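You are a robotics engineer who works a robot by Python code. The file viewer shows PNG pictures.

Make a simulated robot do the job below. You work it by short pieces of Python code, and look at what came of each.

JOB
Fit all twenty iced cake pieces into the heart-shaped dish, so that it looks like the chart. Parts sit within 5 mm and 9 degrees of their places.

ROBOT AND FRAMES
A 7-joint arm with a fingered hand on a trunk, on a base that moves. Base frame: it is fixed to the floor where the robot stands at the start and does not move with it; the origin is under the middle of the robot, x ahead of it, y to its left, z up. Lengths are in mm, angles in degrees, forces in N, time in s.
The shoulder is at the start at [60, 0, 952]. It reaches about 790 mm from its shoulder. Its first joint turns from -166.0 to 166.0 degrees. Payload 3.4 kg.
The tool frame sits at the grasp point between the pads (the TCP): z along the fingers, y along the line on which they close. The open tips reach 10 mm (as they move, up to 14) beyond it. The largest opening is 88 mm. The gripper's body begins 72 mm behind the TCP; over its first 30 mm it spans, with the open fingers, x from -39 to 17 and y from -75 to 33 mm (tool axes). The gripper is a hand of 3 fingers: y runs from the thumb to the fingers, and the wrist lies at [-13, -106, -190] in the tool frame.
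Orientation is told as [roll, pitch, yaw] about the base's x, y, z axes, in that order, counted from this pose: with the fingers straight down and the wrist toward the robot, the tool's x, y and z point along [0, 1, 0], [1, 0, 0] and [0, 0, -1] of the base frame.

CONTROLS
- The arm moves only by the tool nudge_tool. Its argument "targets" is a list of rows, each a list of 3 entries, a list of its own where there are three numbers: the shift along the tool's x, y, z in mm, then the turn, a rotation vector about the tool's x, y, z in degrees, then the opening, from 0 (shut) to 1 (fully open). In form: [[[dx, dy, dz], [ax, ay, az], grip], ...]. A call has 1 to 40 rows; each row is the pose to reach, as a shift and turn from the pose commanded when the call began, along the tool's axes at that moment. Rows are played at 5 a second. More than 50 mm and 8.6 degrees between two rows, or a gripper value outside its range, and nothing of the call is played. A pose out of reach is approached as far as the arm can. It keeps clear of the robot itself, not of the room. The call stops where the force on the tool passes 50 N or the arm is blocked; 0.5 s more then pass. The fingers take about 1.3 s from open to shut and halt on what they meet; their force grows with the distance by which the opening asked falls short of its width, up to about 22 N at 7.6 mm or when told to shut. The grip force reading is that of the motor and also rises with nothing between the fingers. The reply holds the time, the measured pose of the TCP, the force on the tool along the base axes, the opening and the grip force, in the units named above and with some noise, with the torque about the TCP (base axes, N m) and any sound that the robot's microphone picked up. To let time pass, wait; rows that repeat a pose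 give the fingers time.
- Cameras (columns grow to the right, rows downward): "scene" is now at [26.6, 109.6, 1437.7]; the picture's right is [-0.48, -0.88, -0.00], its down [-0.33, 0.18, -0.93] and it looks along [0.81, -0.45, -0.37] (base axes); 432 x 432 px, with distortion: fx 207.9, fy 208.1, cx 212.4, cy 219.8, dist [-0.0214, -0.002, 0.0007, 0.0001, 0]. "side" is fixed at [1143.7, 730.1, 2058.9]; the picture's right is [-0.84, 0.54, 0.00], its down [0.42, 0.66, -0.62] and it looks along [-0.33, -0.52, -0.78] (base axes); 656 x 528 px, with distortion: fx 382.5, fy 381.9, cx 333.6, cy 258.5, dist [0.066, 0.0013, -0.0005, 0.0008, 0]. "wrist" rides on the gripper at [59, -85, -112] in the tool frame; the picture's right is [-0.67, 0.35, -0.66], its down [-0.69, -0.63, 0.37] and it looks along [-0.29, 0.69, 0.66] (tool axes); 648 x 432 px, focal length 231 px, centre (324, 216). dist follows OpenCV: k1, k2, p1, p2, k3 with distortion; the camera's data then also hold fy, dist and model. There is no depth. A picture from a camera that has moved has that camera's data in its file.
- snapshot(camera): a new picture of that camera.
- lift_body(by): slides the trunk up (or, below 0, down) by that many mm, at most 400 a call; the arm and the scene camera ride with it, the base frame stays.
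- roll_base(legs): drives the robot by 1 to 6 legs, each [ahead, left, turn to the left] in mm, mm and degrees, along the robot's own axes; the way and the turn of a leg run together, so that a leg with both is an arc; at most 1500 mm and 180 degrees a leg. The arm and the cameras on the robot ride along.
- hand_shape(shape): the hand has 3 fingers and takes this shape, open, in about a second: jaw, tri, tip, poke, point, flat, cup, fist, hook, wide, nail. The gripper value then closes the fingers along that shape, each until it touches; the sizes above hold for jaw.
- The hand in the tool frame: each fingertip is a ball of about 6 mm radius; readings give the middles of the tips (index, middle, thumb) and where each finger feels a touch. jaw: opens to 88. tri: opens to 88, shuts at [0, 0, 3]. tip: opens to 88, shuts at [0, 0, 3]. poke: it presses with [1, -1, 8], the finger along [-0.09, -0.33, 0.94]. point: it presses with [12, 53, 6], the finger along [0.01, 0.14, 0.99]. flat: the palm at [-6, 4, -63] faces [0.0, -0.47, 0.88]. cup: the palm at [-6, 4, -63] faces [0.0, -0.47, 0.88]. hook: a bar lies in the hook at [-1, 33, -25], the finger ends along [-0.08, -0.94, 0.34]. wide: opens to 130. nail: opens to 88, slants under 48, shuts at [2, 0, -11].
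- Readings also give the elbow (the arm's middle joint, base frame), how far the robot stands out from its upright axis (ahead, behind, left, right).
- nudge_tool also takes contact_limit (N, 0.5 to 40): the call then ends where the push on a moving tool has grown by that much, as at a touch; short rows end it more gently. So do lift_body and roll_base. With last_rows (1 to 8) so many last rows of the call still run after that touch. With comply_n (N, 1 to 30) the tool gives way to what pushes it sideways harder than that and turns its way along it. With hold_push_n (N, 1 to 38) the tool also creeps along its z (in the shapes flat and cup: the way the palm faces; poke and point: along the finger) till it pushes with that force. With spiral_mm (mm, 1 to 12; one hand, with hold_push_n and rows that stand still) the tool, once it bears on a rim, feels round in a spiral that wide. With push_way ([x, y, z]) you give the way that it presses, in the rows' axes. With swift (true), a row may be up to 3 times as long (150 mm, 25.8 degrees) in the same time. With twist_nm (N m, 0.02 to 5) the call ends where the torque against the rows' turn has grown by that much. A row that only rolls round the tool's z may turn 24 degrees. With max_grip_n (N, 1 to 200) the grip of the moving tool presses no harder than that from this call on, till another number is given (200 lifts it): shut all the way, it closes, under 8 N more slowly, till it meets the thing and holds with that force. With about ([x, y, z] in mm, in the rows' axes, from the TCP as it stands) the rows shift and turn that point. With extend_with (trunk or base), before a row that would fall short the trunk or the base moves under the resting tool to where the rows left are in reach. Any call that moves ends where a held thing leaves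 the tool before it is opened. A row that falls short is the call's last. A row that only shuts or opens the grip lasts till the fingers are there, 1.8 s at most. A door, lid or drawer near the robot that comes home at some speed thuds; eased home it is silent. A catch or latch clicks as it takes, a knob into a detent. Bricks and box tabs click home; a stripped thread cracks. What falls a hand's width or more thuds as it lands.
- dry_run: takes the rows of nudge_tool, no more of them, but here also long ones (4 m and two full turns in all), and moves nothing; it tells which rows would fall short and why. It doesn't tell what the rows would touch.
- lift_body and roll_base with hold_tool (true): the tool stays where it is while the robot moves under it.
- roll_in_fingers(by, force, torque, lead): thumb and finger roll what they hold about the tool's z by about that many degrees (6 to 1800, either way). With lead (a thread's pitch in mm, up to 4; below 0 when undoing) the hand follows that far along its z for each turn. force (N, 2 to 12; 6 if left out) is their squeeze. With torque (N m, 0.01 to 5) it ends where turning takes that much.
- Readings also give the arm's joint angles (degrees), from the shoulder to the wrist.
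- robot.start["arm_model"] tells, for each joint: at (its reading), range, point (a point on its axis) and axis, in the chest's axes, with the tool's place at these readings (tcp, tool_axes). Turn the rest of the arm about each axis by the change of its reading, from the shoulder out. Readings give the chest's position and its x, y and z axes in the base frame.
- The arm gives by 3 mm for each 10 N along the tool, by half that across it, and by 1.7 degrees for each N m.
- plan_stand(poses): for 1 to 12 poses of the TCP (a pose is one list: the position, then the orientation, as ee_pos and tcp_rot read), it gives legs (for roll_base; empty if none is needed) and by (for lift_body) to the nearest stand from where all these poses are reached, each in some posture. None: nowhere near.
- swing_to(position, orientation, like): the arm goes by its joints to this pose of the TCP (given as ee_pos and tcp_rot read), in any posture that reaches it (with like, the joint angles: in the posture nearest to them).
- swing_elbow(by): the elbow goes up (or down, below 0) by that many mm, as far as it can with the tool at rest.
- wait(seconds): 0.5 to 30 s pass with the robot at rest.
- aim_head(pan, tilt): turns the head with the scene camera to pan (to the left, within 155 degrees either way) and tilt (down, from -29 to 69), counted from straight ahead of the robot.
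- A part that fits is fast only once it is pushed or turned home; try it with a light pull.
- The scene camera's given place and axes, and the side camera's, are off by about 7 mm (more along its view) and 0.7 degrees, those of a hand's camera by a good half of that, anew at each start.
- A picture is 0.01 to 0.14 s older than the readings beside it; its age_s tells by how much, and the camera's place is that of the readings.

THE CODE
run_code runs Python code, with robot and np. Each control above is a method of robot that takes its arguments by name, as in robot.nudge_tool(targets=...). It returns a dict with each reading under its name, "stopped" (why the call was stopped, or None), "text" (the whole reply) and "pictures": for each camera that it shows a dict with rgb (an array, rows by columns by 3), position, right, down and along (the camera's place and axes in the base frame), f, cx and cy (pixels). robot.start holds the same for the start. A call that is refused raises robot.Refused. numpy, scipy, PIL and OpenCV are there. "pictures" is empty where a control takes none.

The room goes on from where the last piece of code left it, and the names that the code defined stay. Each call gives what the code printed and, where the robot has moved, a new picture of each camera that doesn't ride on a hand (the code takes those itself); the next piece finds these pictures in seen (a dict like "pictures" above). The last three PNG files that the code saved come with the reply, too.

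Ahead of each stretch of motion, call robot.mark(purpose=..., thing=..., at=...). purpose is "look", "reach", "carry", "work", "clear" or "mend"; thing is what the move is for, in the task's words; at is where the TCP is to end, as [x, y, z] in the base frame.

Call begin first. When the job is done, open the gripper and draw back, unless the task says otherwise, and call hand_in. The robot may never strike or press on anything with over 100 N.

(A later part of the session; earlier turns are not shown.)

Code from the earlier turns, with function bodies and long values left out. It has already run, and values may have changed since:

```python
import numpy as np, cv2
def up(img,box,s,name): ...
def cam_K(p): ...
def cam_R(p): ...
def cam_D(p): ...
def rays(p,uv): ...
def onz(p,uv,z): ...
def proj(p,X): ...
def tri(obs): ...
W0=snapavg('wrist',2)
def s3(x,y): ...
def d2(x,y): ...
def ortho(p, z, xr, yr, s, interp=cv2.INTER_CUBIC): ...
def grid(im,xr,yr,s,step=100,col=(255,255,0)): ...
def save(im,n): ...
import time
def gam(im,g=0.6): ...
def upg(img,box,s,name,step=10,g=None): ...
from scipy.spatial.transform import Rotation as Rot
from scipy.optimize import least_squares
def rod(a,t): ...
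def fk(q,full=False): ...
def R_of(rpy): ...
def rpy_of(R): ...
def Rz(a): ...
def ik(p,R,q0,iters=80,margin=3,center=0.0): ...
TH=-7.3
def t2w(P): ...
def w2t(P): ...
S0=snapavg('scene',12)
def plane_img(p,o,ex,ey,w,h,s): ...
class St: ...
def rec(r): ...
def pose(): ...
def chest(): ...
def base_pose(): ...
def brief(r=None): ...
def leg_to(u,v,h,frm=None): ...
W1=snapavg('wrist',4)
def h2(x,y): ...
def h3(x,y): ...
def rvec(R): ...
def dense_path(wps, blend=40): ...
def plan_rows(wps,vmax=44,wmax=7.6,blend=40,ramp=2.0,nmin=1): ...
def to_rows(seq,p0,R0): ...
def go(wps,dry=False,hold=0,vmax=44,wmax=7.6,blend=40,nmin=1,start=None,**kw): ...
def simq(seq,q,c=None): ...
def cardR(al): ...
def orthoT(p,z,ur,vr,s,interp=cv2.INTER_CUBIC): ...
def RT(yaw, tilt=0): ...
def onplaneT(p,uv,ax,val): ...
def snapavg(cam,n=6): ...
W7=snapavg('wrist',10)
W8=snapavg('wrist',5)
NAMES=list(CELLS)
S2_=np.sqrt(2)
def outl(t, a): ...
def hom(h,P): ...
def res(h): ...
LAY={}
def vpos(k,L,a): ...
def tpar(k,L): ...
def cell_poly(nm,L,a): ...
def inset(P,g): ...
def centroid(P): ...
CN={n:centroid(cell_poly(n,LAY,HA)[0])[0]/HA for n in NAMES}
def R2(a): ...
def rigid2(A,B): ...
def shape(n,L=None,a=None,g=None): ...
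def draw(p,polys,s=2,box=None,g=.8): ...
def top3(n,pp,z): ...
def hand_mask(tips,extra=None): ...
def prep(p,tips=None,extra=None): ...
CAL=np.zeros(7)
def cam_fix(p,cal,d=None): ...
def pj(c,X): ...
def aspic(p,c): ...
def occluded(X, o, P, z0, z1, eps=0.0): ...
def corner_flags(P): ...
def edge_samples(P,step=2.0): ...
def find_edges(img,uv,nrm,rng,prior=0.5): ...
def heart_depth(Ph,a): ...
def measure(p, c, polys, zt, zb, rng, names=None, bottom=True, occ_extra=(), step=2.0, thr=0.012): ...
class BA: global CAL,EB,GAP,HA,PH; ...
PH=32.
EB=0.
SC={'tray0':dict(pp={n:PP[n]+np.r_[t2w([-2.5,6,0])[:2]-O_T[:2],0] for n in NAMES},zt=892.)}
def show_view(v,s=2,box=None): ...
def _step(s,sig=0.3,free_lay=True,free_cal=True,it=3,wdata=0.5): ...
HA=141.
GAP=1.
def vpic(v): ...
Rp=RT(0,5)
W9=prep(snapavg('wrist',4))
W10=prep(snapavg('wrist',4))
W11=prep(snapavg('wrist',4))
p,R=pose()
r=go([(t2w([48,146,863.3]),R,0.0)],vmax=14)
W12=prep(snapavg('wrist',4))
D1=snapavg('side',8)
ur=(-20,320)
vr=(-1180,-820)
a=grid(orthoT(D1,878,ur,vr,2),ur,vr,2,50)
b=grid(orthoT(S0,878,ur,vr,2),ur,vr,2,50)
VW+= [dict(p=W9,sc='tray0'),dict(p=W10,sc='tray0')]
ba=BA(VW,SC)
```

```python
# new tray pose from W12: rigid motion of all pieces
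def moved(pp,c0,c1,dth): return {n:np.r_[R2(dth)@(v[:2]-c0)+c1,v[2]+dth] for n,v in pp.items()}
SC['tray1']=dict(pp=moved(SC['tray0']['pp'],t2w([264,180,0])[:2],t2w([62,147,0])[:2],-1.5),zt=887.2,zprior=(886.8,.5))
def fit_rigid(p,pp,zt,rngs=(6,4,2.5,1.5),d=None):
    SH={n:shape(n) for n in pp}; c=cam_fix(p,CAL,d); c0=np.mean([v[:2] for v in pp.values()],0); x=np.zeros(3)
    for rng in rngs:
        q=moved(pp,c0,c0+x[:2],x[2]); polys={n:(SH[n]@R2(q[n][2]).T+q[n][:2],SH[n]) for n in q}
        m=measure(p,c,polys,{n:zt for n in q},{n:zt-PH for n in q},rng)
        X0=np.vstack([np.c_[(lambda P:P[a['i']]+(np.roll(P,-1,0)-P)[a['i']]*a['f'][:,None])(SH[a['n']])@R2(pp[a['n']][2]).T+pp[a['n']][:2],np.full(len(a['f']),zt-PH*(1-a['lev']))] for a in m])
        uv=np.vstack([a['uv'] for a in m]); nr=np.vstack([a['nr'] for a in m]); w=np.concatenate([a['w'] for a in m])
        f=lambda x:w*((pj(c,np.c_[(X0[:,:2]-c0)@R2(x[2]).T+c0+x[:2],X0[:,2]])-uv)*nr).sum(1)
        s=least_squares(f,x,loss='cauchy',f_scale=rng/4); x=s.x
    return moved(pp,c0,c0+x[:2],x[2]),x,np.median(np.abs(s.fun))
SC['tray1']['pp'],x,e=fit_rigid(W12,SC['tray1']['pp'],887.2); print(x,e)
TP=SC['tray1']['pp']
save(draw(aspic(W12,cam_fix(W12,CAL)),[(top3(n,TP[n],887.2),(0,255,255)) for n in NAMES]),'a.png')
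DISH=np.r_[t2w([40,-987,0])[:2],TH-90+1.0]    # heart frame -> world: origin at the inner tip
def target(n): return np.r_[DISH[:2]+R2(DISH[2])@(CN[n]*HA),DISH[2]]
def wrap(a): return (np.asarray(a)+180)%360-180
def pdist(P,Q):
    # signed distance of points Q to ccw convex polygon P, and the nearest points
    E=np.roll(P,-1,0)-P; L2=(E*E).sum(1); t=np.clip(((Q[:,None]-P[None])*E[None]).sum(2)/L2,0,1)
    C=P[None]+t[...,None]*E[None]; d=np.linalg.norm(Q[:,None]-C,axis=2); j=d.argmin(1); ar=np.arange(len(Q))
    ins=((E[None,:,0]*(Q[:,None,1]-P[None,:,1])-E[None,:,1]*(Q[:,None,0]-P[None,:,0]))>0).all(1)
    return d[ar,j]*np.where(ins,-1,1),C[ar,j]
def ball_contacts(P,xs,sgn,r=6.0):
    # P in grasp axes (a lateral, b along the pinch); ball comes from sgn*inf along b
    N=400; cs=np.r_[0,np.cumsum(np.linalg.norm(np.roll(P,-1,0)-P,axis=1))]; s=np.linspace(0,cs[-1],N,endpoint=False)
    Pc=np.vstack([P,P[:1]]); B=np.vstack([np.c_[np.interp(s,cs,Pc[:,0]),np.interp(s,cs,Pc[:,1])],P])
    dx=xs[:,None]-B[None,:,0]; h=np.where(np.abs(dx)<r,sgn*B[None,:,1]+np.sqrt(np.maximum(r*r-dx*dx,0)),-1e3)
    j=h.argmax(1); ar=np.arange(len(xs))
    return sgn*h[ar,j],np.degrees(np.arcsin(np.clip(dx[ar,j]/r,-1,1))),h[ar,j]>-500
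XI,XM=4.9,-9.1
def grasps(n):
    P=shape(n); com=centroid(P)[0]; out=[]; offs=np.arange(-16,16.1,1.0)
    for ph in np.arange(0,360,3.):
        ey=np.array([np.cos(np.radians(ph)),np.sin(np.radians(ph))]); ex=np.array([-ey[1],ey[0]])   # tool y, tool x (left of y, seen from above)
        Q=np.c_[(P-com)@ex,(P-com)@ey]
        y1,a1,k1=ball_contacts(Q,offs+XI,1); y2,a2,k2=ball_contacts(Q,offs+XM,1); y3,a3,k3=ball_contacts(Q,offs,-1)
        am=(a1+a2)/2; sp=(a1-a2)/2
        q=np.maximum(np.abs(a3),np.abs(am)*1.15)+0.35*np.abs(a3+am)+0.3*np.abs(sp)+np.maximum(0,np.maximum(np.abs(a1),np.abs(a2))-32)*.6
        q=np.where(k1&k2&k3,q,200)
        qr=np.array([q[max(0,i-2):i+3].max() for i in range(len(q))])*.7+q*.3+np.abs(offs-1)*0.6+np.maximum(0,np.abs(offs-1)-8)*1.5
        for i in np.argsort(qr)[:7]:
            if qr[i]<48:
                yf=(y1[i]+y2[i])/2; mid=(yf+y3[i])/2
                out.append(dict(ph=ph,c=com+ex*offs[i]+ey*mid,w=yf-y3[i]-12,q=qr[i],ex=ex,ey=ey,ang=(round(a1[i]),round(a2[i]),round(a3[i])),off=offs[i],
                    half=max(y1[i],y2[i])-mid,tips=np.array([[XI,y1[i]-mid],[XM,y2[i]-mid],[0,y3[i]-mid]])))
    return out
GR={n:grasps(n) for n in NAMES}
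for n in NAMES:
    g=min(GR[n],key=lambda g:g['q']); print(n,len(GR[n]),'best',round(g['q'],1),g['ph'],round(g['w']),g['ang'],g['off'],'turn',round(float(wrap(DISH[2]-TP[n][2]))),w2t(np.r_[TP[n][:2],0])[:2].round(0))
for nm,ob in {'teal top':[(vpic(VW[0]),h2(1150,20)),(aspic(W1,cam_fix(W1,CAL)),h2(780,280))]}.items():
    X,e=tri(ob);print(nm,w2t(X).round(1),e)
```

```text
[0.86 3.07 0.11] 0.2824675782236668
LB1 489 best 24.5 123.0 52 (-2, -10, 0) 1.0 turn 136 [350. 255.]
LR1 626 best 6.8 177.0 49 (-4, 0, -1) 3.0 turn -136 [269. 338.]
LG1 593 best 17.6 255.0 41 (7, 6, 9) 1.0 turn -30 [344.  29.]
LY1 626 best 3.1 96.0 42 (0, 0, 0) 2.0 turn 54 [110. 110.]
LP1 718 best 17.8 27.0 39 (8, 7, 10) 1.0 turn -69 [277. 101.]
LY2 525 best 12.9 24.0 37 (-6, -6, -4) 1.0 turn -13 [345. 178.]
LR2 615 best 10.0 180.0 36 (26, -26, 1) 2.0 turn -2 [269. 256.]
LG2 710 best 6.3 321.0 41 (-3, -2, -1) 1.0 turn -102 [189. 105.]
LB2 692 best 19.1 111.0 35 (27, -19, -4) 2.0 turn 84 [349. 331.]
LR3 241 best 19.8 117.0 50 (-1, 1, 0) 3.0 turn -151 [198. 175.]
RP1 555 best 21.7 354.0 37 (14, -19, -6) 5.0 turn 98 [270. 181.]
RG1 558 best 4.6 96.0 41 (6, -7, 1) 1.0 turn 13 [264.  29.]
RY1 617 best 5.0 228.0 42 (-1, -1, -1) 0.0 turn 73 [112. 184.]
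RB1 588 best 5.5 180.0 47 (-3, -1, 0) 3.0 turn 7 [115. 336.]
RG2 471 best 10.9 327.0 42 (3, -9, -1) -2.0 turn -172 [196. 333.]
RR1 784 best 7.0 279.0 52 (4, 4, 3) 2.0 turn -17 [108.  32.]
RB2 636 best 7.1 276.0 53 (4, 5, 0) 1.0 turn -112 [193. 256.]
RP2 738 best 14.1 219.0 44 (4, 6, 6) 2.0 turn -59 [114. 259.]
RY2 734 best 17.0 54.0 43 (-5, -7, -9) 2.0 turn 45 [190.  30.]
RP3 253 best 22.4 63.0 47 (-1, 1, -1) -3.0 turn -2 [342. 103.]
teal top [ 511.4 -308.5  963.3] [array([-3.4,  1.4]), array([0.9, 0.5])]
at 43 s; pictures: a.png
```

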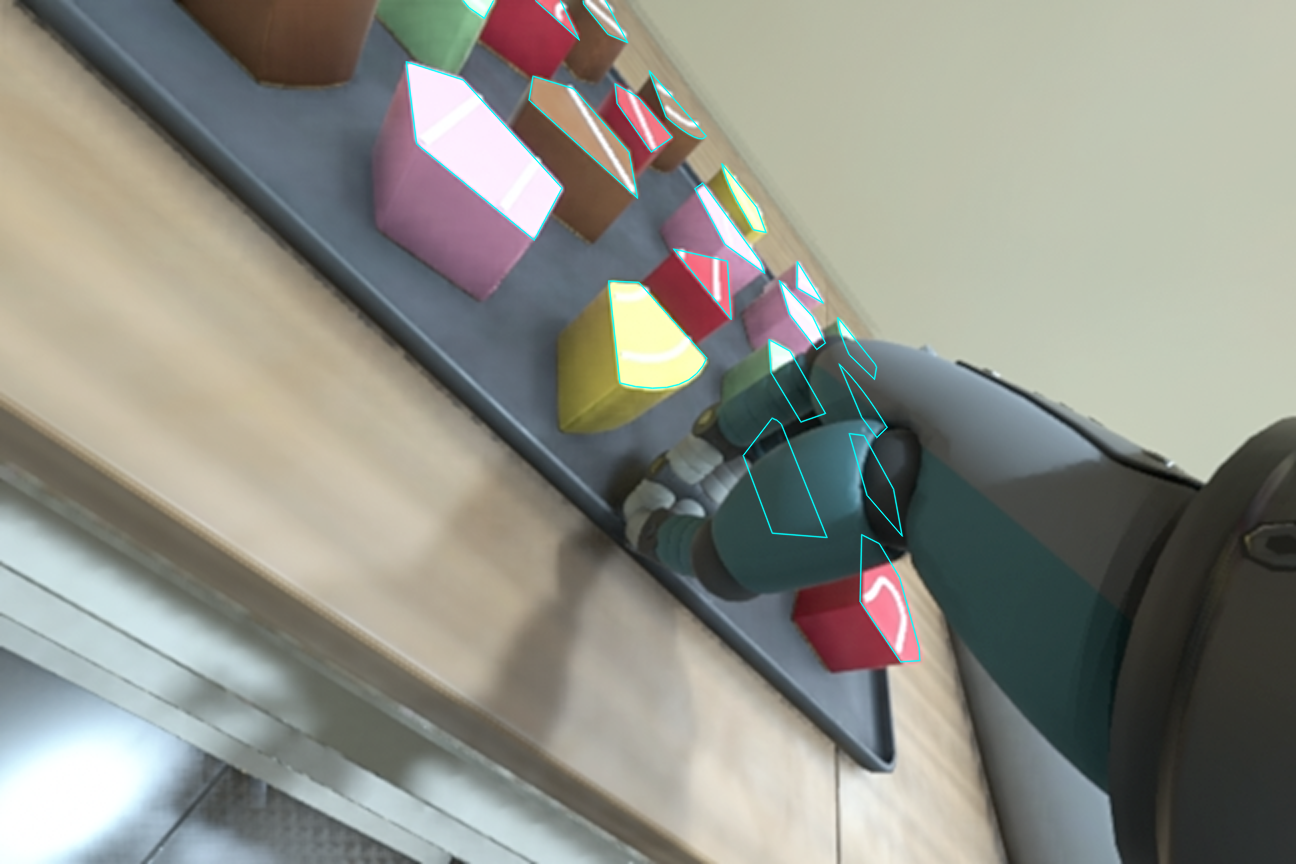

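```python
def wpoly(n,pp): return shape(n)@R2(pp[2]).T+pp[:2]
def gworld(g,pp): return R2(pp[2])@g['c']+pp[:2], float(wrap(g['ph']+pp[2]-TH))   # TCP xy and yaw in the table frame
def stand_for(xy,yaw,tray,dnom=440.):
    t=w2t(np.r_[xy,0])[:2]; w=t+R2(yaw)@np.array([-106,-13.])
    U,V=np.meshgrid(np.arange(-480,-186,6.),t[1]+np.arange(-480,481,12.)); S=np.c_[U.ravel(),V.ravel()]
    if tray: S=S[S[:,1]<=40]
    D=w-S; d=np.linalg.norm(D,axis=1); az=np.degrees(np.arctan2(D[:,1],D[:,0])); rel=yaw-az
    c=((d-dnom)/45)**2+np.maximum(0,d-535)**2/30+(rel/50)**2+np.maximum(0,np.abs(rel)-105)**2/30+(az/45)**2+(S[:,1]-t[1])/150*(1 if tray else -1)+((S[:,0]+260)/150)**2
    j=c.argmin(); return S[j]-[60,0],d[j],az[j],rel[j],c[j]
def finger_pts(g,extra,slant):
    T=g['tips']; s=np.array([1,1,-1.]); out=[]
    for k in (0,slant): out.append(np.c_[T[:,0],s*(np.array([g['half'],g['half'],-T[2,1]])+extra+k)])
    out.append(T); A=np.vstack(out)
    return g['c']+A[:,:1]*g['ex']+A[:,1:]*g['ey']
def heart_sd(Ph):
    d=heart_depth(Ph,HA); q=np.c_[np.abs(Ph[:,0]),Ph[:,1]]/HA
    ins=(np.linalg.norm(q-[.5/S2_,1.5/S2_],axis=1)<.5)|((q[:,1]>q[:,0])&(q.sum(1)<S2_))
    return np.where(ins,d,-d)
def annotate(n,TP):
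    tp={m:wpoly(m,TP[m]) for m in TP if m!=n and np.linalg.norm(TP[m][:2]-TP[n][:2])<125}
    hp={m:shape(m)+CN[m]*HA for m in NAMES if m!=n and np.linalg.norm(CN[m]-CN[n])*HA<100}
    cache={}
    for g in GR[n]:
        F=finger_pts(g,4.0,5.0)@R2(TP[n][2]).T+TP[n][:2]
        g['tray']={m:float(pdist(P,F)[0].min()-6.5) for m,P in tp.items()}
        F=finger_pts(g,3.0,5.0)+CN[n]*HA
        g['dish']={m:float(pdist(P,F)[0].min()-6.5) for m,P in hp.items()}; g['rim']=float(heart_sd(F).min()-6.5)
        if g['ph'] not in cache:
            xy,y0=gworld(g,TP[n]); xy1,y1=gworld(g,target(n)); best=None
            for ya in (y0,y0+360,y0-360):
                for yb in (y1,y1+360,y1-360):
                    if abs(ya)>190 or abs(yb)>190: continue
                    a=stand_for(xy,ya,True); b=stand_for(xy1,yb,False); t=w2t(np.r_[xy,0])
                    c=a[4]+b[4]+abs(ya-yb)/60+(30 if (t[1]>230 and t[0]<300 and ya<-40) else 0)
                    if best is None or c<best[0]: best=(c,ya,yb)
            cache[g['ph']]=best
        g['yc'],g['y0'],g['y1']=cache[g['ph']]
        g['tb']=sum(1<<NAMES.index(m) for m,d in g['tray'].items() if d<1.0); g['db']=sum(1<<NAMES.index(m) for m,d in g['dish'].items() if d<1.0)
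        g['base']=g['q']+1.2*g['yc']+max(0,g['w']-50)*.3
    GA[n]=(np.array([g['base'] for g in GR[n]]),np.array([g['tb'] for g in GR[n]]),np.array([g['db'] for g in GR[n]]),np.array([g['rim']<1 for g in GR[n]]))
GA={}
t0=time.time()
for n in NAMES: annotate(n,TP)
FULL=(1<<20)-1; _memo={}
def bestg(n,placed):
    b,tb,db,rim=GA[n]; c=b+60*((tb&(FULL^placed))>0)+np.where((db&placed)>0,12,3*rim); j=int(c.argmin()); return c[j],j
def search(done=(),W=1500):
    m0=sum(1<<NAMES.index(n) for n in done); beam={m0:(0.,[])}
    lo={n:GA[n][0].min() for n in NAMES}
    rel={n:int(np.bitwise_or.reduce(GA[n][1])|np.bitwise_or.reduce(GA[n][2])) for n in NAMES}; memo={}
    def bg(n,m):
        k=(n,m&rel[n])
        if k not in memo: memo[k]=bestg(n,m)
        return memo[k]
    for step in range(20-len(done)):
        nb={}
        for m,(c,o) in beam.items():
            for i,n in enumerate(NAMES):
                if m>>i&1: continue
                cc,j=bg(n,m); k=m|1<<i
                if k not in nb or nb[k][0]>c+cc: nb[k]=(c+cc,o+[(n,j)])
        def h(k): return sum(min(bg(n,k)[0],lo[n]+16) for i,n in enumerate(NAMES) if not k>>i&1)
        ks=sorted(nb,key=lambda k:nb[k][0]+h(k))[:W]; beam={k:nb[k] for k in ks}
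    return list(beam.values())[0]
c,ORDER=search(W=300); print(c,time.time()-t0)
def show_order(ORDER,done=()):
    pl=list(done)
    for n,j in ORDER:
        g=GR[n][j]; tc=min([d for m,d in g['tray'].items() if m not in pl]+[99]); dc=min([d for m,d in g['dish'].items() if m in pl]+[99])
        print(n,'q',round(g['q']),'ph',g['ph'],'w',round(g['w']),g['ang'],'off',g['off'],'yaw',round(g['y0']),round(g['y1']),'yc',round(g['yc'],1),'tray',round(tc,1),'dish',round(dc,1),'rim',round(g['rim'],1)); pl.append(n)
show_order(ORDER)
def plot_plan(ORDER,name):
    im=np.full((1000,1100,3),255,np.uint8); f=lambda P:np.round(np.c_[550+P[:,0]*4,960-P[:,1]*4]).astype(np.int32)
    col=dict(B=(150,100,70),R=(220,70,90),G=(150,220,150),Y=(240,230,90),P=(240,170,220))
    for n in NAMES: cv2.fillPoly(im,[f(shape(n)+CN[n]*HA)],col[n[1]])
    for k,(n,j) in enumerate(ORDER):
        g=GR[n][j]; T=f(g['c']+g['tips'][:,:1]*g['ex']+g['tips'][:,1:]*g['ey']+CN[n]*HA); c=f((g['c']+CN[n]*HA)[None])[0]
        for t in T: cv2.circle(im,tuple(map(int,t)),24,(0,0,0),1); cv2.line(im,tuple(map(int,t)),tuple(map(int,c)),(0,0,255),1)
        cv2.putText(im,f'{k+1}:{n}',(int(c[0])-30,int(c[1])),0,.6,(0,0,0),2)
    save(im,name)
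plot_plan(ORDER,'a.png')
```

```text
474.2719224658592 43.876065492630005
LG2 q 6 ph 321.0 w 41 (-3, -2, -1) off 1.0 yaw -26 -128 yc 4.3 tray 8.9 dish 99 rim 9.6
LB2 q 24 ph 216.0 w 56 (7, 11, -2) off 3.0 yaw 43 127 yc 9.3 tray 30.6 dish 2.6 rim -21.6
RB2 q 10 ph 96.0 w 53 (0, 1, -4) off 6.0 yaw 119 7 yc 4.8 tray 9.1 dish 12.0 rim 33.0
RP3 q 22 ph 63.0 w 47 (-1, 1, -1) off -3.0 yaw -24 -26 yc -0.5 tray 1.3 dish 16.9 rim -18.0
RP2 q 15 ph 39.0 w 44 (-7, -6, -6) off 2.0 yaw 9 -50 yc -1.3 tray 37.3 dish 3.9 rim 7.4
RY2 q 17 ph 60.0 w 43 (9, -16, -1) off 1.0 yaw -74 -29 yc 2.7 tray 33.3 dish -21.3 rim 12.0
LR3 q 23 ph 357.0 w 37 (4, 2, 0) off 5.0 yaw 59 -92 yc 0.1 tray 29.7 dish -16.0 rim -14.9
RY1 q 5 ph 222.0 w 42 (3, 2, -2) off 2.0 yaw 60 133 yc 13.5 tray 19.1 dish 26.5 rim -19.4
RP1 q 23 ph 180.0 w 39 (0, -1, -1) off -6.0 yaw -7 91 yc 5.1 tray 13.6 dish 1.3 rim 8.9
RG1 q 5 ph 96.0 w 41 (8, -5, 0) off 0.0 yaw -6 7 yc -0.7 tray 16.2 dish 1.7 rim -19.6
LP1 q 18 ph 27.0 w 39 (8, 7, 10) off 1.0 yaw 7 -62 yc -1.2 tray 42.7 dish 9.2 rim 16.6
LY1 q 3 ph 96.0 w 42 (0, 0, 0) off 2.0 yaw -47 7 yc 2.8 tray 21.7 dish 3.7 rim 16.4
LG1 q 18 ph 72.0 w 41 (-6, -7, -10) off 1.0 yaw 13 -17 yc -1.2 tray 99 dish 18.0 rim 5.6
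LB1 q 41 ph 180.0 w 52 (26, -44, 7) off 2.0 yaw -45 91 yc 14.6 tray 8.0 dish -3.5 rim -23.0
LR1 q 8 ph 357.0 w 48 (3, 2, 1) off 1.0 yaw 44 -92 yc 1.6 tray 17.9 dish -18.5 rim -1.4
LR2 q 10 ph 180.0 w 36 (26, -26, 1) off 2.0 yaw 93 91 yc 6.6 tray 48.1 dish -18.5 rim 29.4
LY2 q 13 ph 24.0 w 37 (-6, -6, -4) off 1.0 yaw -52 -65 yc 3.4 tray 99 dish -20.1 rim -19.4
RG2 q 11 ph 330.0 w 42 (-1, -10, 2) off -1.0 yaw 53 -119 yc 3.1 tray 30.8 dish 1.7 rim -20.6
RB1 q 6 ph 180.0 w 47 (-3, -1, 0) off 3.0 yaw 84 91 yc 3.0 tray 99 dish 2.8 rim -19.5
RR1 q 8 ph 99.0 w 52 (-2, -2, -2) off -1.0 yaw 27 10 yc -1.2 tray 99 dish -18.5 rim 22.2
at 43 s; pictures: a.png
```

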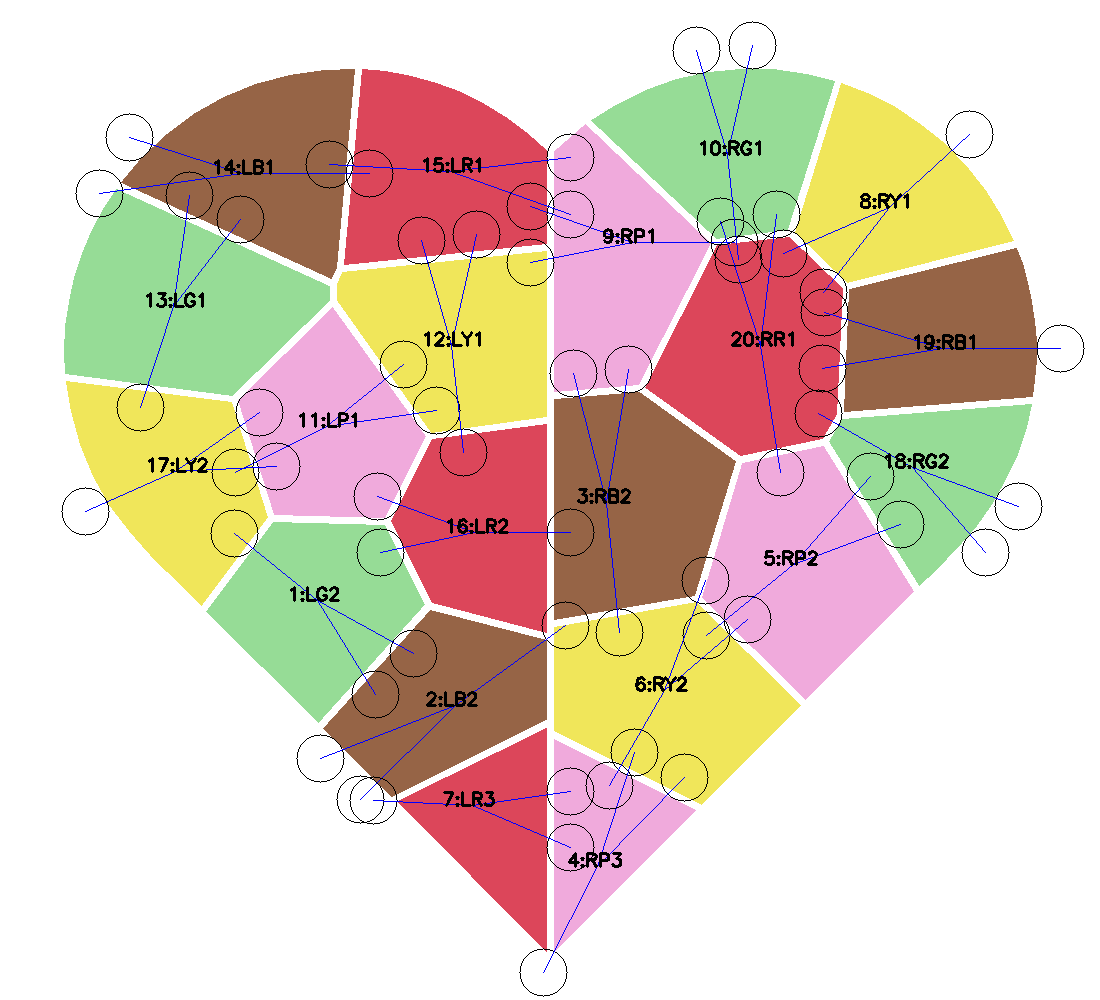

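```python
LABEL=dict(LB1='brown wedge piece (left lobe)',LR1='red piece (left lobe, top)',LG1='green piece (left lobe)',LY1='yellow piece (left, inner)',LP1='pink piece (left, inner)',LY2='yellow piece (left edge)',
LR2='red piece (left, inner)',LG2='green piece (lower left edge)',LB2='brown piece (lower left)',LR3='red tip piece',RP1='pink piece (at the notch)',RG1='green piece (right lobe, top)',RY1='yellow piece (right lobe)',
RB1='brown piece (right edge)',RG2='green piece (right edge)',RR1='red piece (right lobe, inner)',RB2='brown piece (right, inner)',RP2='pink piece (lower right edge)',RY2='yellow piece (lower right)',RP3='pink tip piece')
LABEL={k:'cake piece: '+v for k,v in LABEL.items()}
n='RP2'; g=GR[n][dict(ORDER)[n]]; xy,yaw=gworld(g,TP[n]); ZT=887.0
p,R=pose()
robot.mark(purpose='clear',thing='the tray of cake pieces',at=(p+[0,0,50]).round(0).tolist())
r=go([(p+[0,0,45],R,0.1)],vmax=25); brief()
robot.mark(purpose='reach',thing=LABEL[n],at=np.r_[xy,ZT-4].round(0).tolist())
wps=[(np.r_[xy,1050],RT(yaw),(g['w']+10)/88)]
print(go(wps,dry=True)['text'])
r=go(wps); brief(); print(w2t(r['elbow']))
W13=prep(snapavg('wrist',5)); up(W13['rgb'],(0,0,648,432),2,'a.png')
r=rec(robot.lift_body(by=-100)); brief(); print(w2t(r['elbow']))
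W14=prep(snapavg('wrist',5)); up(W14['rgb'],(0,0,648,432),2,'b.png')
```

```text
t 45.3 stop None ee(T) [ 67.9 149.1 911.6] rot [0.5, -5.4, -7.4] F [-0.8, 0.9, 0.2] open 8.6 0.1 q [-85.8, 31.7, -58.3, 131.1, -13.1, -4.4, 53.9] chest(T) [-375.   -20.8 1102.7] hd -0.01
every row is in reach
fingertips at the last pose, as now bent (base frame): [[690.0, 405.0, 1048.0], [690.0, 391.0, 1048.0], [669.0, 400.0, 1048.0]]
t 47.4 stop None ee(T) [ 113.6  263.6 1051.5] rot [0.1, 0.0, 2.0] F [-0.8, -0.2, -0.8] open 52.8 0.0 q [-67.5, 21.8, -36.1, 96.2, -6.8, 32.6, 32.5] chest(T) [-374.8  -20.8 1102.7] hd -0.01
[-248.4    83.31 1332.5 ]
t 49.1 stop None ee(T) [112.9 261.9 951.3] rot [0.1, 0.0, 2.0] F [1.1, 0.0, -1.0] open 53.3 0.1 q [-67.1, 21.5, -35.6, 96.2, -7.3, 32.7, 32.9] chest(T) [-374.4  -18.9 1001. ] hd -0.01
[-249.09   82.42 1235.8 ]
at 49 s; pictures: scene, side, a.png, b.png
```

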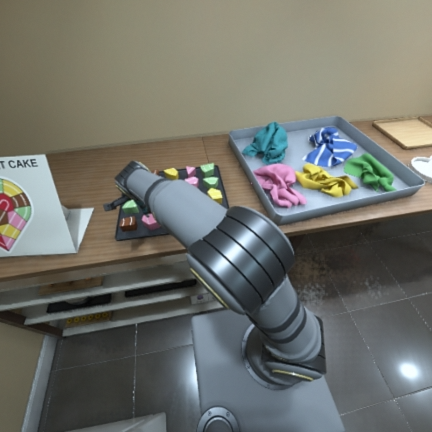

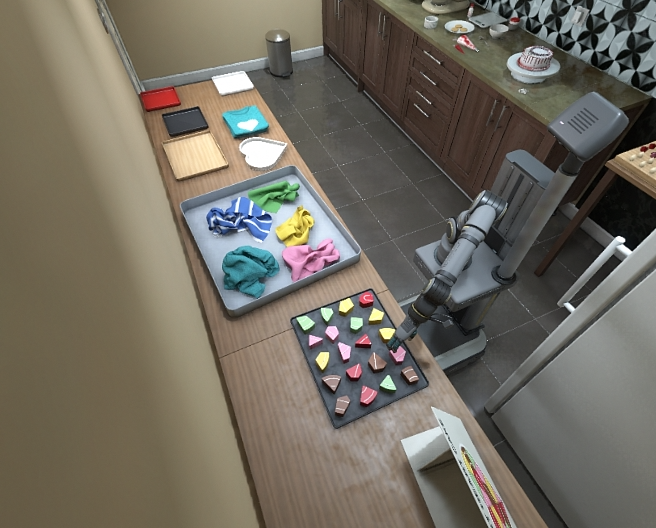

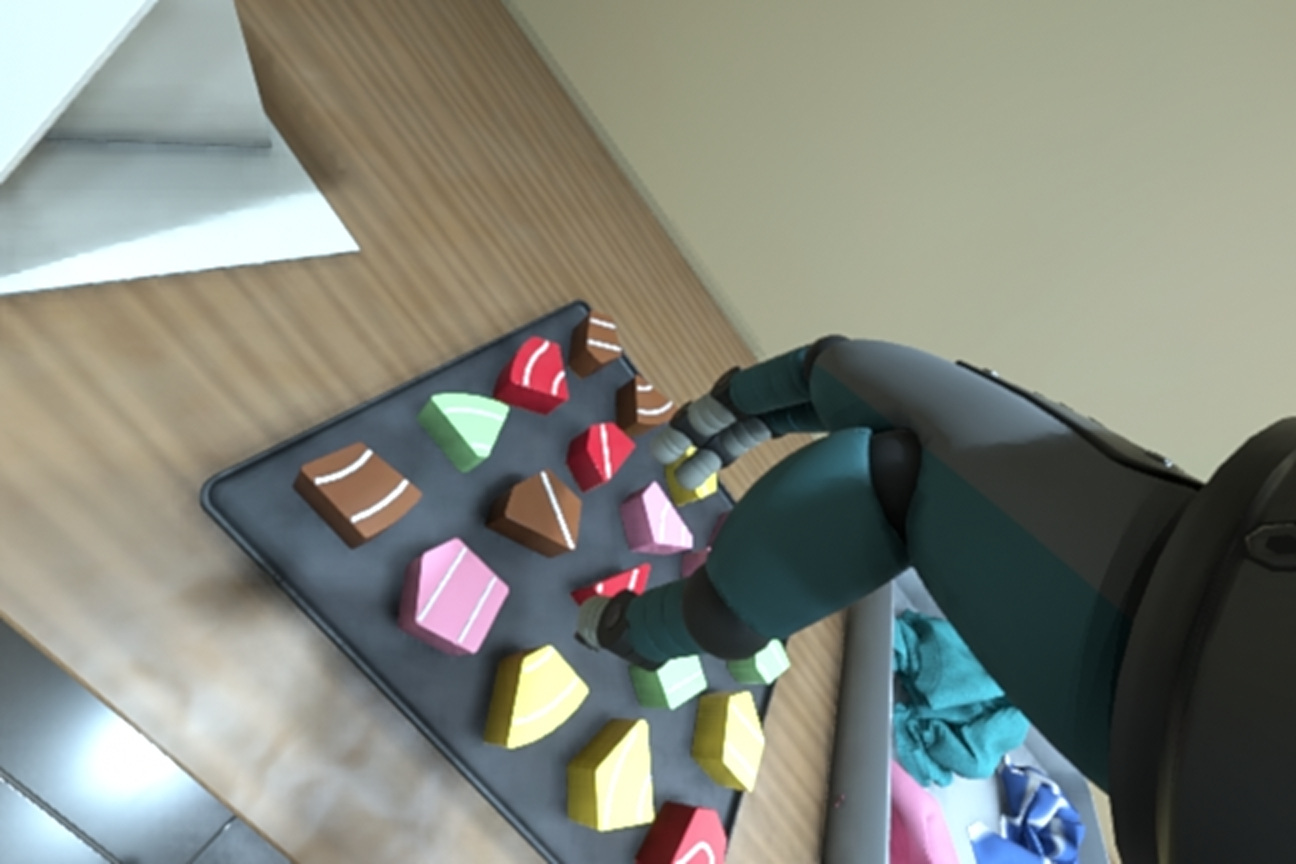

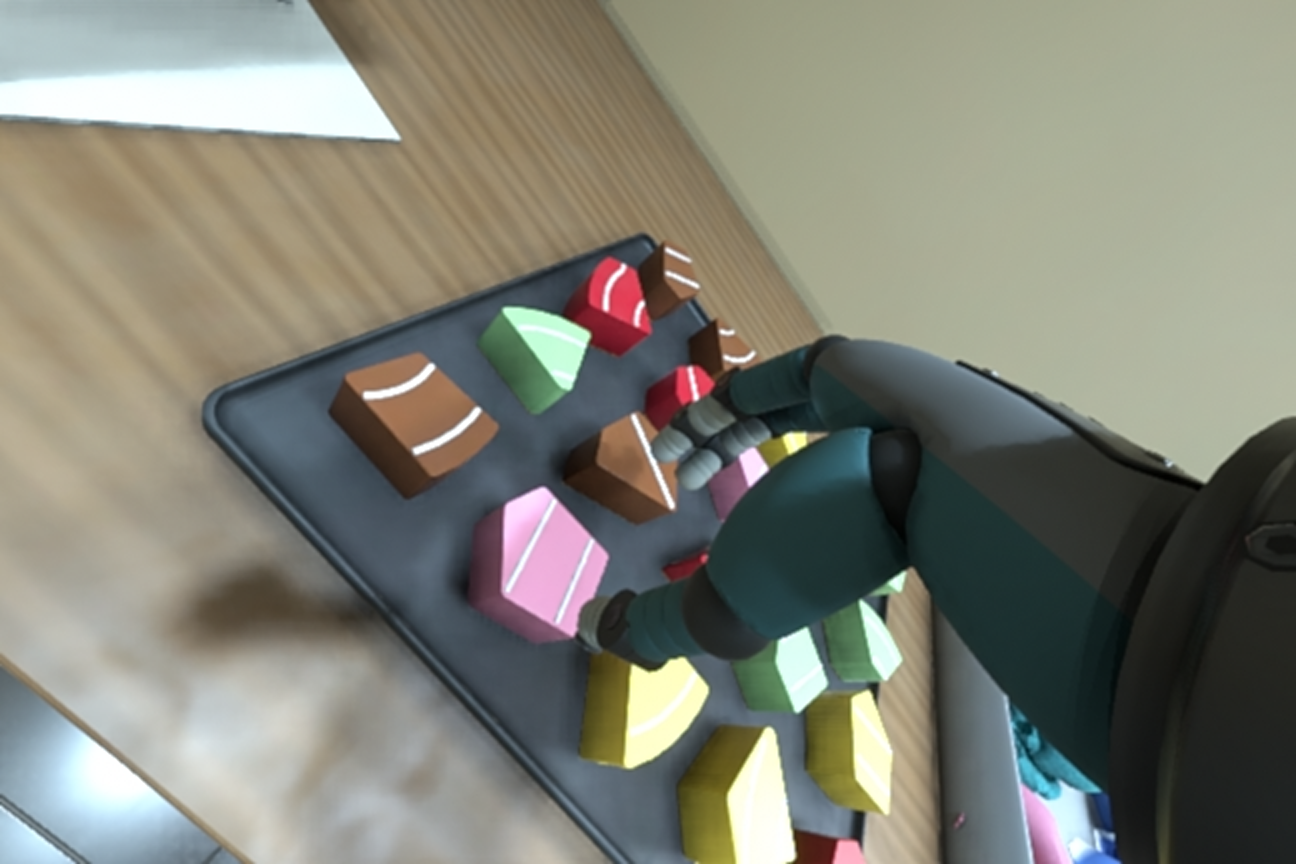

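```python
VW+=[dict(p=W12,sc='tray1',sd=(1.2,.2)),dict(p=W13,sc='tray1'),dict(p=W14,sc='tray1')]
ba=BA(VW,SC); ba.fsd=0.01; ba.pack()
for rng,sig,fl in ((4,1,0),(2.5,.5,0),(1.5,.3,1),(1.5,.3,1)):
    ba.meas(rng); print(ba.step(sig,bool(fl),wdata=.25,it=2),CAL,np.round([HA,GAP,PH,EB,SC['tray0']['zt'],SC['tray1']['zt']],2))
for v in VW: print(v['d'],len(v['A']['f']))
# residual in mm per edge
def edge_res():
    acc={}
    for v,r in zip(VW,ba.rr):
        sc=SC[v['sc']]; c=cam_fix(v['p'],CAL,v['d']); k=0
        for a in v['m']:
            n=a['n']; P=wpoly(n,sc['pp'][n]); P1=np.roll(P,-1,0); i=a['i']; xy=P[i]+(P1-P)[i]*a['f'][:,None]; E=(P1-P)[i]; E/=np.linalg.norm(E,axis=1)[:,None]
            X=np.c_[xy,np.full(len(i),sc['zt']-PH*(1-a['lev']))]; s=((pj(c,X+np.c_[E[:,1],-E[:,0],0*i])-pj(c,X))*a['nr']).sum(1)
            rr=r[k:k+len(i)]; k+=len(i); kind=cell_poly(n,LAY,HA)[1]
            for ii,x,ss,w in zip(i,rr,s,a['w']):
                if abs(x)<1.2: acc.setdefault((n,'o' if kind[ii] else int(ii)),[]).append((-x/ss,(ss*w)**2,a['lev']))
    return acc
acc=edge_res()
for n in NAMES:
    print(n,[(k[1],round(float(np.average([x[0] for x in v],weights=[x[1] for x in v])),2),round(sum(x[1] for x in v))) for k,v in acc.items() if k[0]==n])
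for lev in (0,1):
    v=[x for vv in acc.values() for x in vv if x[2]==lev]; print(lev,np.average([x[0] for x in v],weights=[x[1] for x in v]))
save(show_view(VW[-1],4,(150,110,460,432)),'a.png'); save(show_view(VW[-2],4,(130,140,420,432)),'b.png')
```

```text
[0.2, 0.19, 0.16, 0.19, 0.18, 0.24, 0.18, 0.23, 0.26, 0.23, 0.25] [-4.88  0.28  4.93 -0.15  0.15 -0.41 -0.  ] [144.51   0.99  31.38   0.03 886.98 886.9 ]
[0.16, 0.19, 0.16, 0.2, 0.18, 0.22, 0.16, 0.2, 0.21, 0.18, 0.19] [-5.02 -0.11  5.01 -0.12  0.14 -0.42 -0.  ] [143.95   0.98  31.33   0.1  887.04 886.95]
[0.13, 0.17, 0.15, 0.15, 0.14, 0.19, 0.13, 0.17, 0.18, 0.13, 0.15] [-5.27 -0.45  5.12 -0.11  0.11 -0.4  -0.  ] [143.88   0.97  31.25   0.12 887.04 887.01]
[0.13, 0.17, 0.15, 0.14, 0.14, 0.18, 0.13, 0.16, 0.17, 0.13, 0.14] [-5.31 -0.57  5.2  -0.11  0.11 -0.4  -0.  ] [143.87   0.97  31.25   0.13 887.02 886.99]
[ 0.47 -0.3  -0.29 -0.    0.   -0.02] 1072
[ 0.06 -0.41  0.12  0.07  0.04  0.02] 384
[-0.59  0.    0.7  -0.03 -0.02 -0.01] 874
[-0.16 -0.26 -0.66 -0.05  0.07  0.  ] 690
[ 0.68  0.98 -0.92 -0.01 -0.04  0.06] 842
[ 0.38  0.15  1.03  0.07  0.02 -0.04] 1168
[-0.59  0.1  -0.17  0.14  0.02  0.05] 768
[-0.28 -0.28 -0.38 -0.    0.04  0.05] 708
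[-0.25 -0.65 -0.06 -0.03 -0.06  0.  ] 725
[ 0.31  0.09 -0.35 -0.14 -0.03  0.03] 993
[-0.22  0.2  -0.12 -0.08 -0.02 -0.03] 831
LB1 [('o', -0.2, 35), (8, -0.62, 9), (10, -0.14, 28)]
LR1 [('o', -0.16, 48), (8, -0.15, 37), (10, -0.18, 5), (9, -0.36, 21)]
LG1 [('o', -0.26, 12), (8, -0.07, 8), (9, -0.45, 7), (11, -0.32, 7)]
LY1 [(0, -0.19, 22), (3, 0.05, 57), (4, -0.11, 35), (5, -0.03, 20)]
LP1 [(0, -0.19, 10), (1, 0.52, 6), (2, -0.31, 5), (3, 0.14, 3), (4, 0.15, 6)]
LY2 [('o', 0.08, 34), (8, 0.05, 7), (9, 0.94, 3), (10, 0.31, 4)]
LR2 [(0, 0.01, 9), (1, 0.02, 6), (2, 0.16, 26), (3, -0.12, 17), (4, 0.06, 32)]
LG2 [('o', 0.12, 30), (1, 0.05, 8), (2, 0.57, 6), (3, 0.17, 8), (4, 0.3, 17)]
LB2 [('o', -0.02, 4), (1, 0.11, 17), (2, 0.19, 6), (3, 0.03, 23), (4, 0.06, 7)]
LR3 [('o', 0.48, 21), (1, 0.33, 33), (2, 0.71, 14)]
RP1 [(0, -0.07, 12), (3, 0.01, 14), ('o', -0.76, 1), (2, -0.09, 24), (1, 0.09, 6)]
RG1 [(0, -0.22, 11), (1, -0.3, 6), (2, -0.07, 15), ('o', -0.16, 15)]
RY1 [(1, -0.11, 49), (2, -0.0, 199), (0, 0.01, 25), ('o', -0.01, 250)]
RB1 [(0, -0.01, 32), (1, -0.05, 50), (2, -0.0, 158), ('o', -0.01, 229)]
RG2 [(0, 0.12, 65), (2, 0.05, 38), ('o', 0.05, 41)]
RR1 [(0, -0.11, 16), (2, -0.02, 16), (3, 0.05, 2), (4, -0.15, 19), (5, -0.44, 7), (6, -0.35, 4), (1, -0.14, 28)]
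RB2 [(0, 0.01, 113), (1, -0.13, 35), (2, 0.41, 19), (3, -0.08, 48), (4, 0.09, 57)]
RP2 [(0, 0.02, 395), (1, 0.01, 193), ('o', 0.05, 166), (3, 0.09, 46), (4, 0.02, 65)]
RY2 [(0, 0.35, 13), (1, 0.06, 26), ('o', 0.17, 33), (3, 0.16, 16), (4, 0.04, 13)]
RP3 [(0, 0.55, 8), ('o', 0.4, 10), (2, 1.06, 4)]
0 0.013188340179756433
1 0.009283152656537553
at 49 s; pictures: a.png, b.png
```

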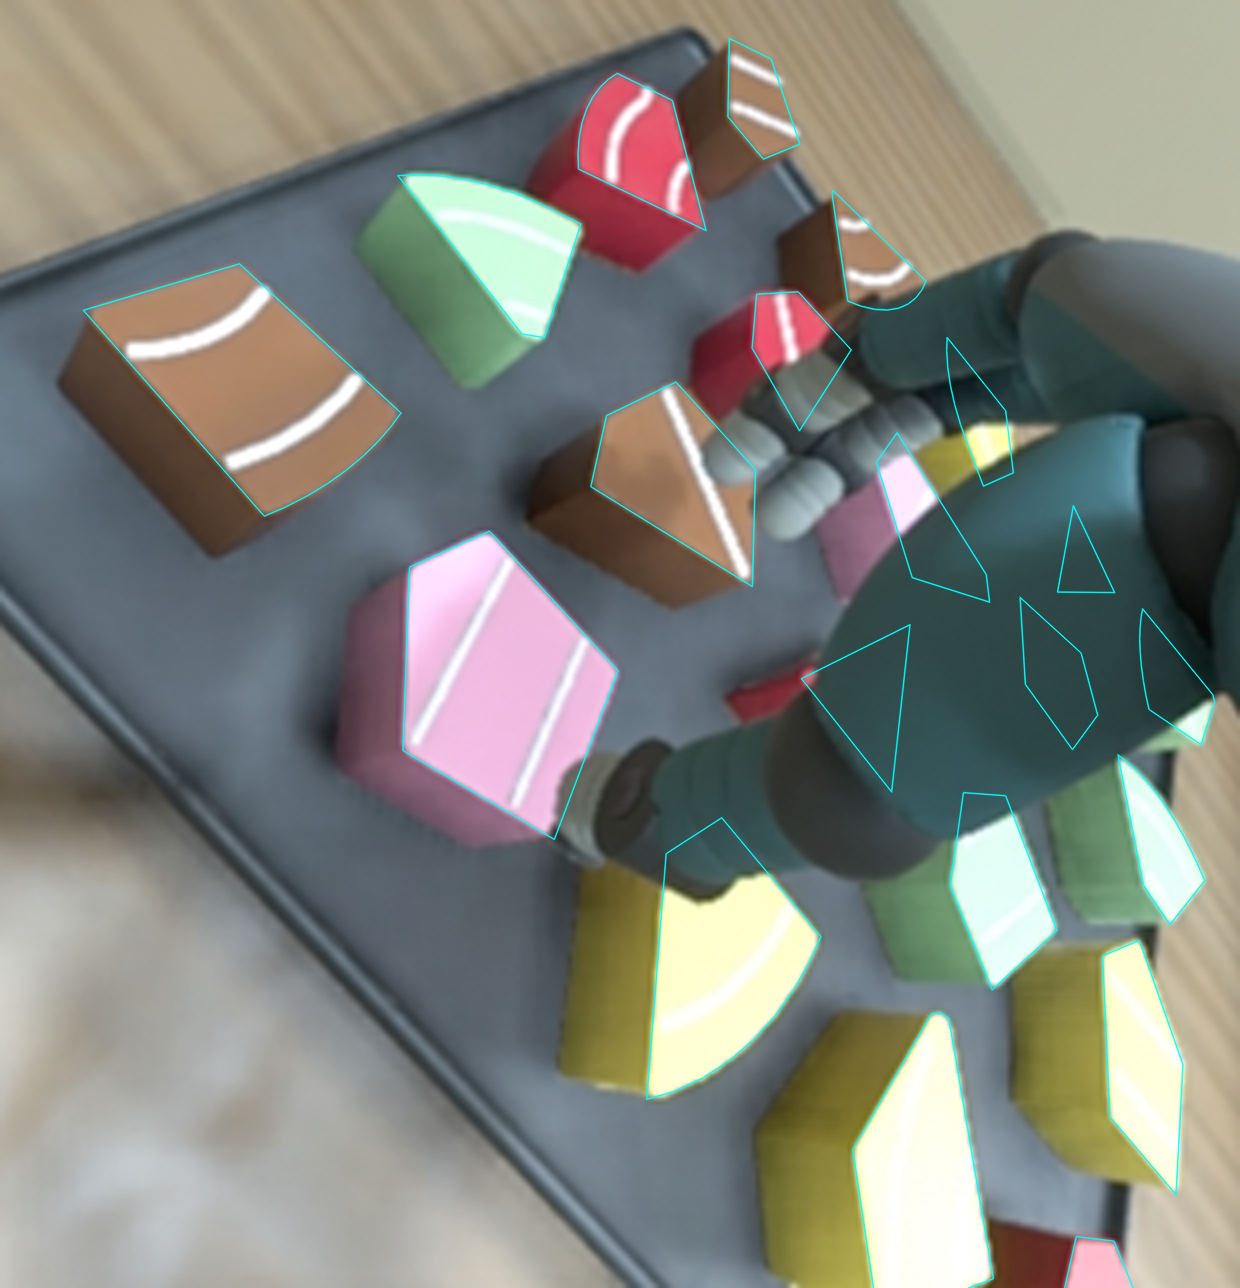

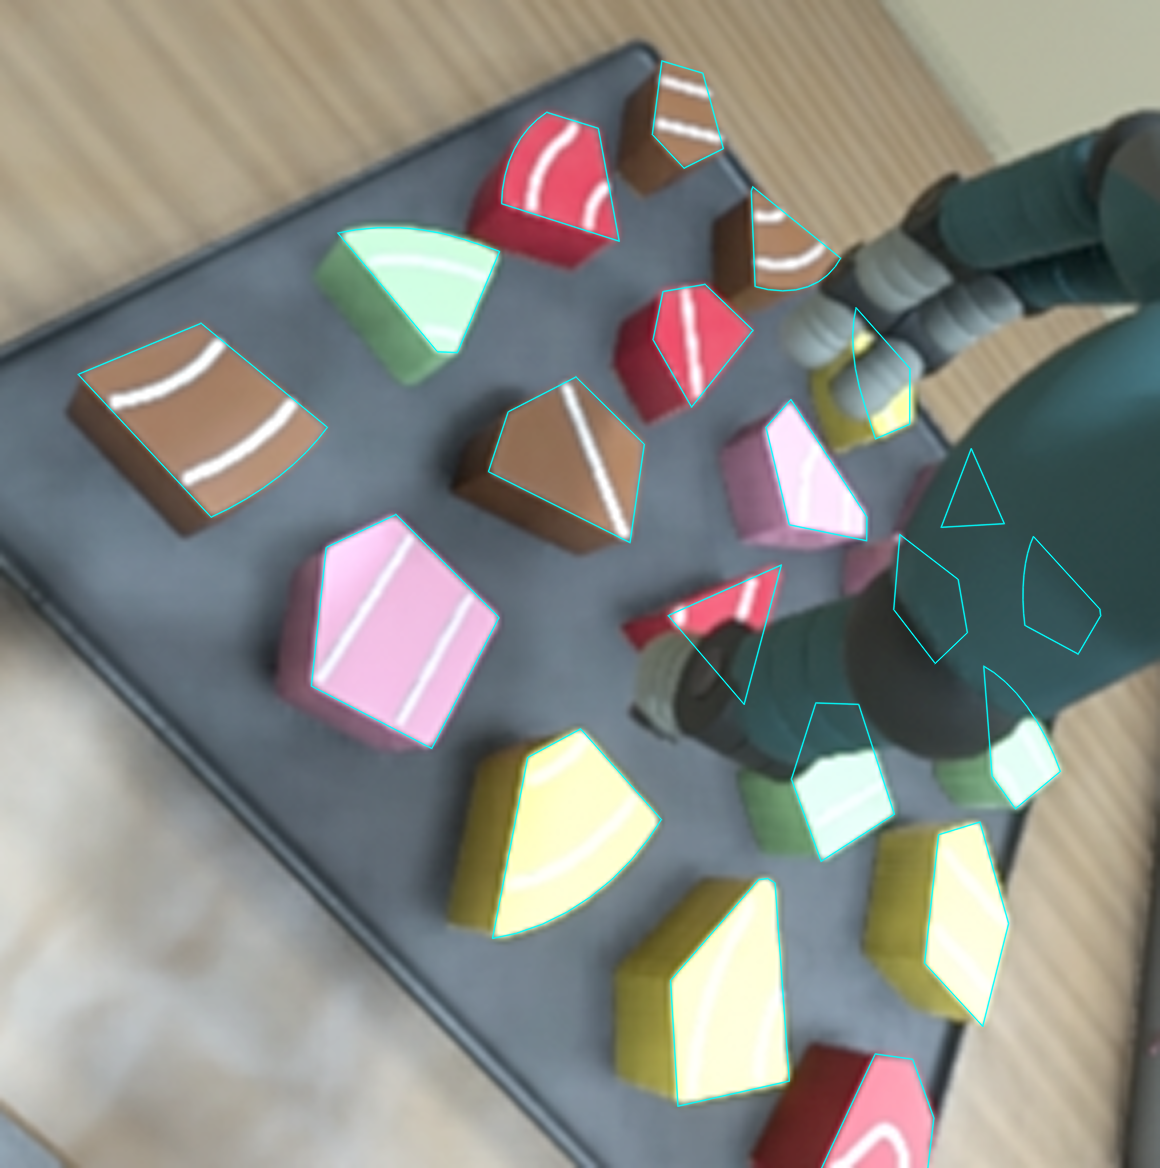

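```python
# the nominal mount as the mean over all pictures
Ts=[];Rs=[]
for w in (W7,W8,W9,W10,W11,W12,W13,W14):
    p=np.array(w['rd']['ee_pos']);R=R_of(w['rd']['tcp_rot']); Ts.append(R.T@(w['position']-p)); Rs.append(cam_R(w)@R)
print(np.array(Ts)); Rm=Rot.from_matrix(Rs).mean(); print(np.degrees((Rot.from_matrix(Rs)*Rm.inv()).as_rotvec()))
CAMT=np.mean(Ts,0); CAMR=Rm.as_matrix(); print(CAMT)
def cam_tool(cal=None):
    cal=CAL if cal is None else cal
    return CAMT+CAMR.T@cal[:3], Rot.from_rotvec(np.radians(cal[3:6])).as_matrix()@CAMR, 230.6*(1+cal[6]/100)
print(cam_tool()[0])
def tips_img(w,box=(270,185,400,345),s=7):
    x0,y0,x1,y1=box; im=cv2.resize(gam(w['rgb'],.6)[y0:y1,x0:x1],None,fx=s,fy=s,interpolation=cv2.INTER_CUBIC)
    for cal,col in ((CAL,(0,255,0)),(CAL*0,(255,0,0))):
        c=cam_tool(cal)
        for t in w['rd']['fingertips']:
            uv=(pj(c,np.array(t))-[x0,y0]+.5)*s; cv2.circle(im,(int(uv[0]),int(uv[1])),int(6*230.6/np.linalg.norm(t-c[0])*s),col,1,cv2.LINE_AA)
    return im
save(np.hstack([tips_img(W14),tips_img(W9)]),'a.png')
```

```text
[[  56.67  -84.59 -112.89]
 [  58.14  -85.41 -111.53]
 [  58.16  -83.06 -112.21]
 [  59.4   -83.95 -111.36]
 [  57.91  -86.04 -112.86]
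 [  58.42  -85.08 -112.54]
 [  56.24  -86.3  -112.  ]
 [  57.71  -85.44 -112.4 ]]
[[-0.05 -0.03  0.04]
 [ 0.01  0.01 -0.02]
 [-0.11  0.11 -0.18]
 [ 0.08 -0.    0.2 ]
 [ 0.09  0.05  0.04]
 [-0.08 -0.05 -0.1 ]
 [ 0.04 -0.02  0.05]
 [ 0.03 -0.08 -0.03]]
[  57.83  -84.98 -112.22]
[  60.3   -82.87 -105.52]
at 49 s; pictures: a.png
```

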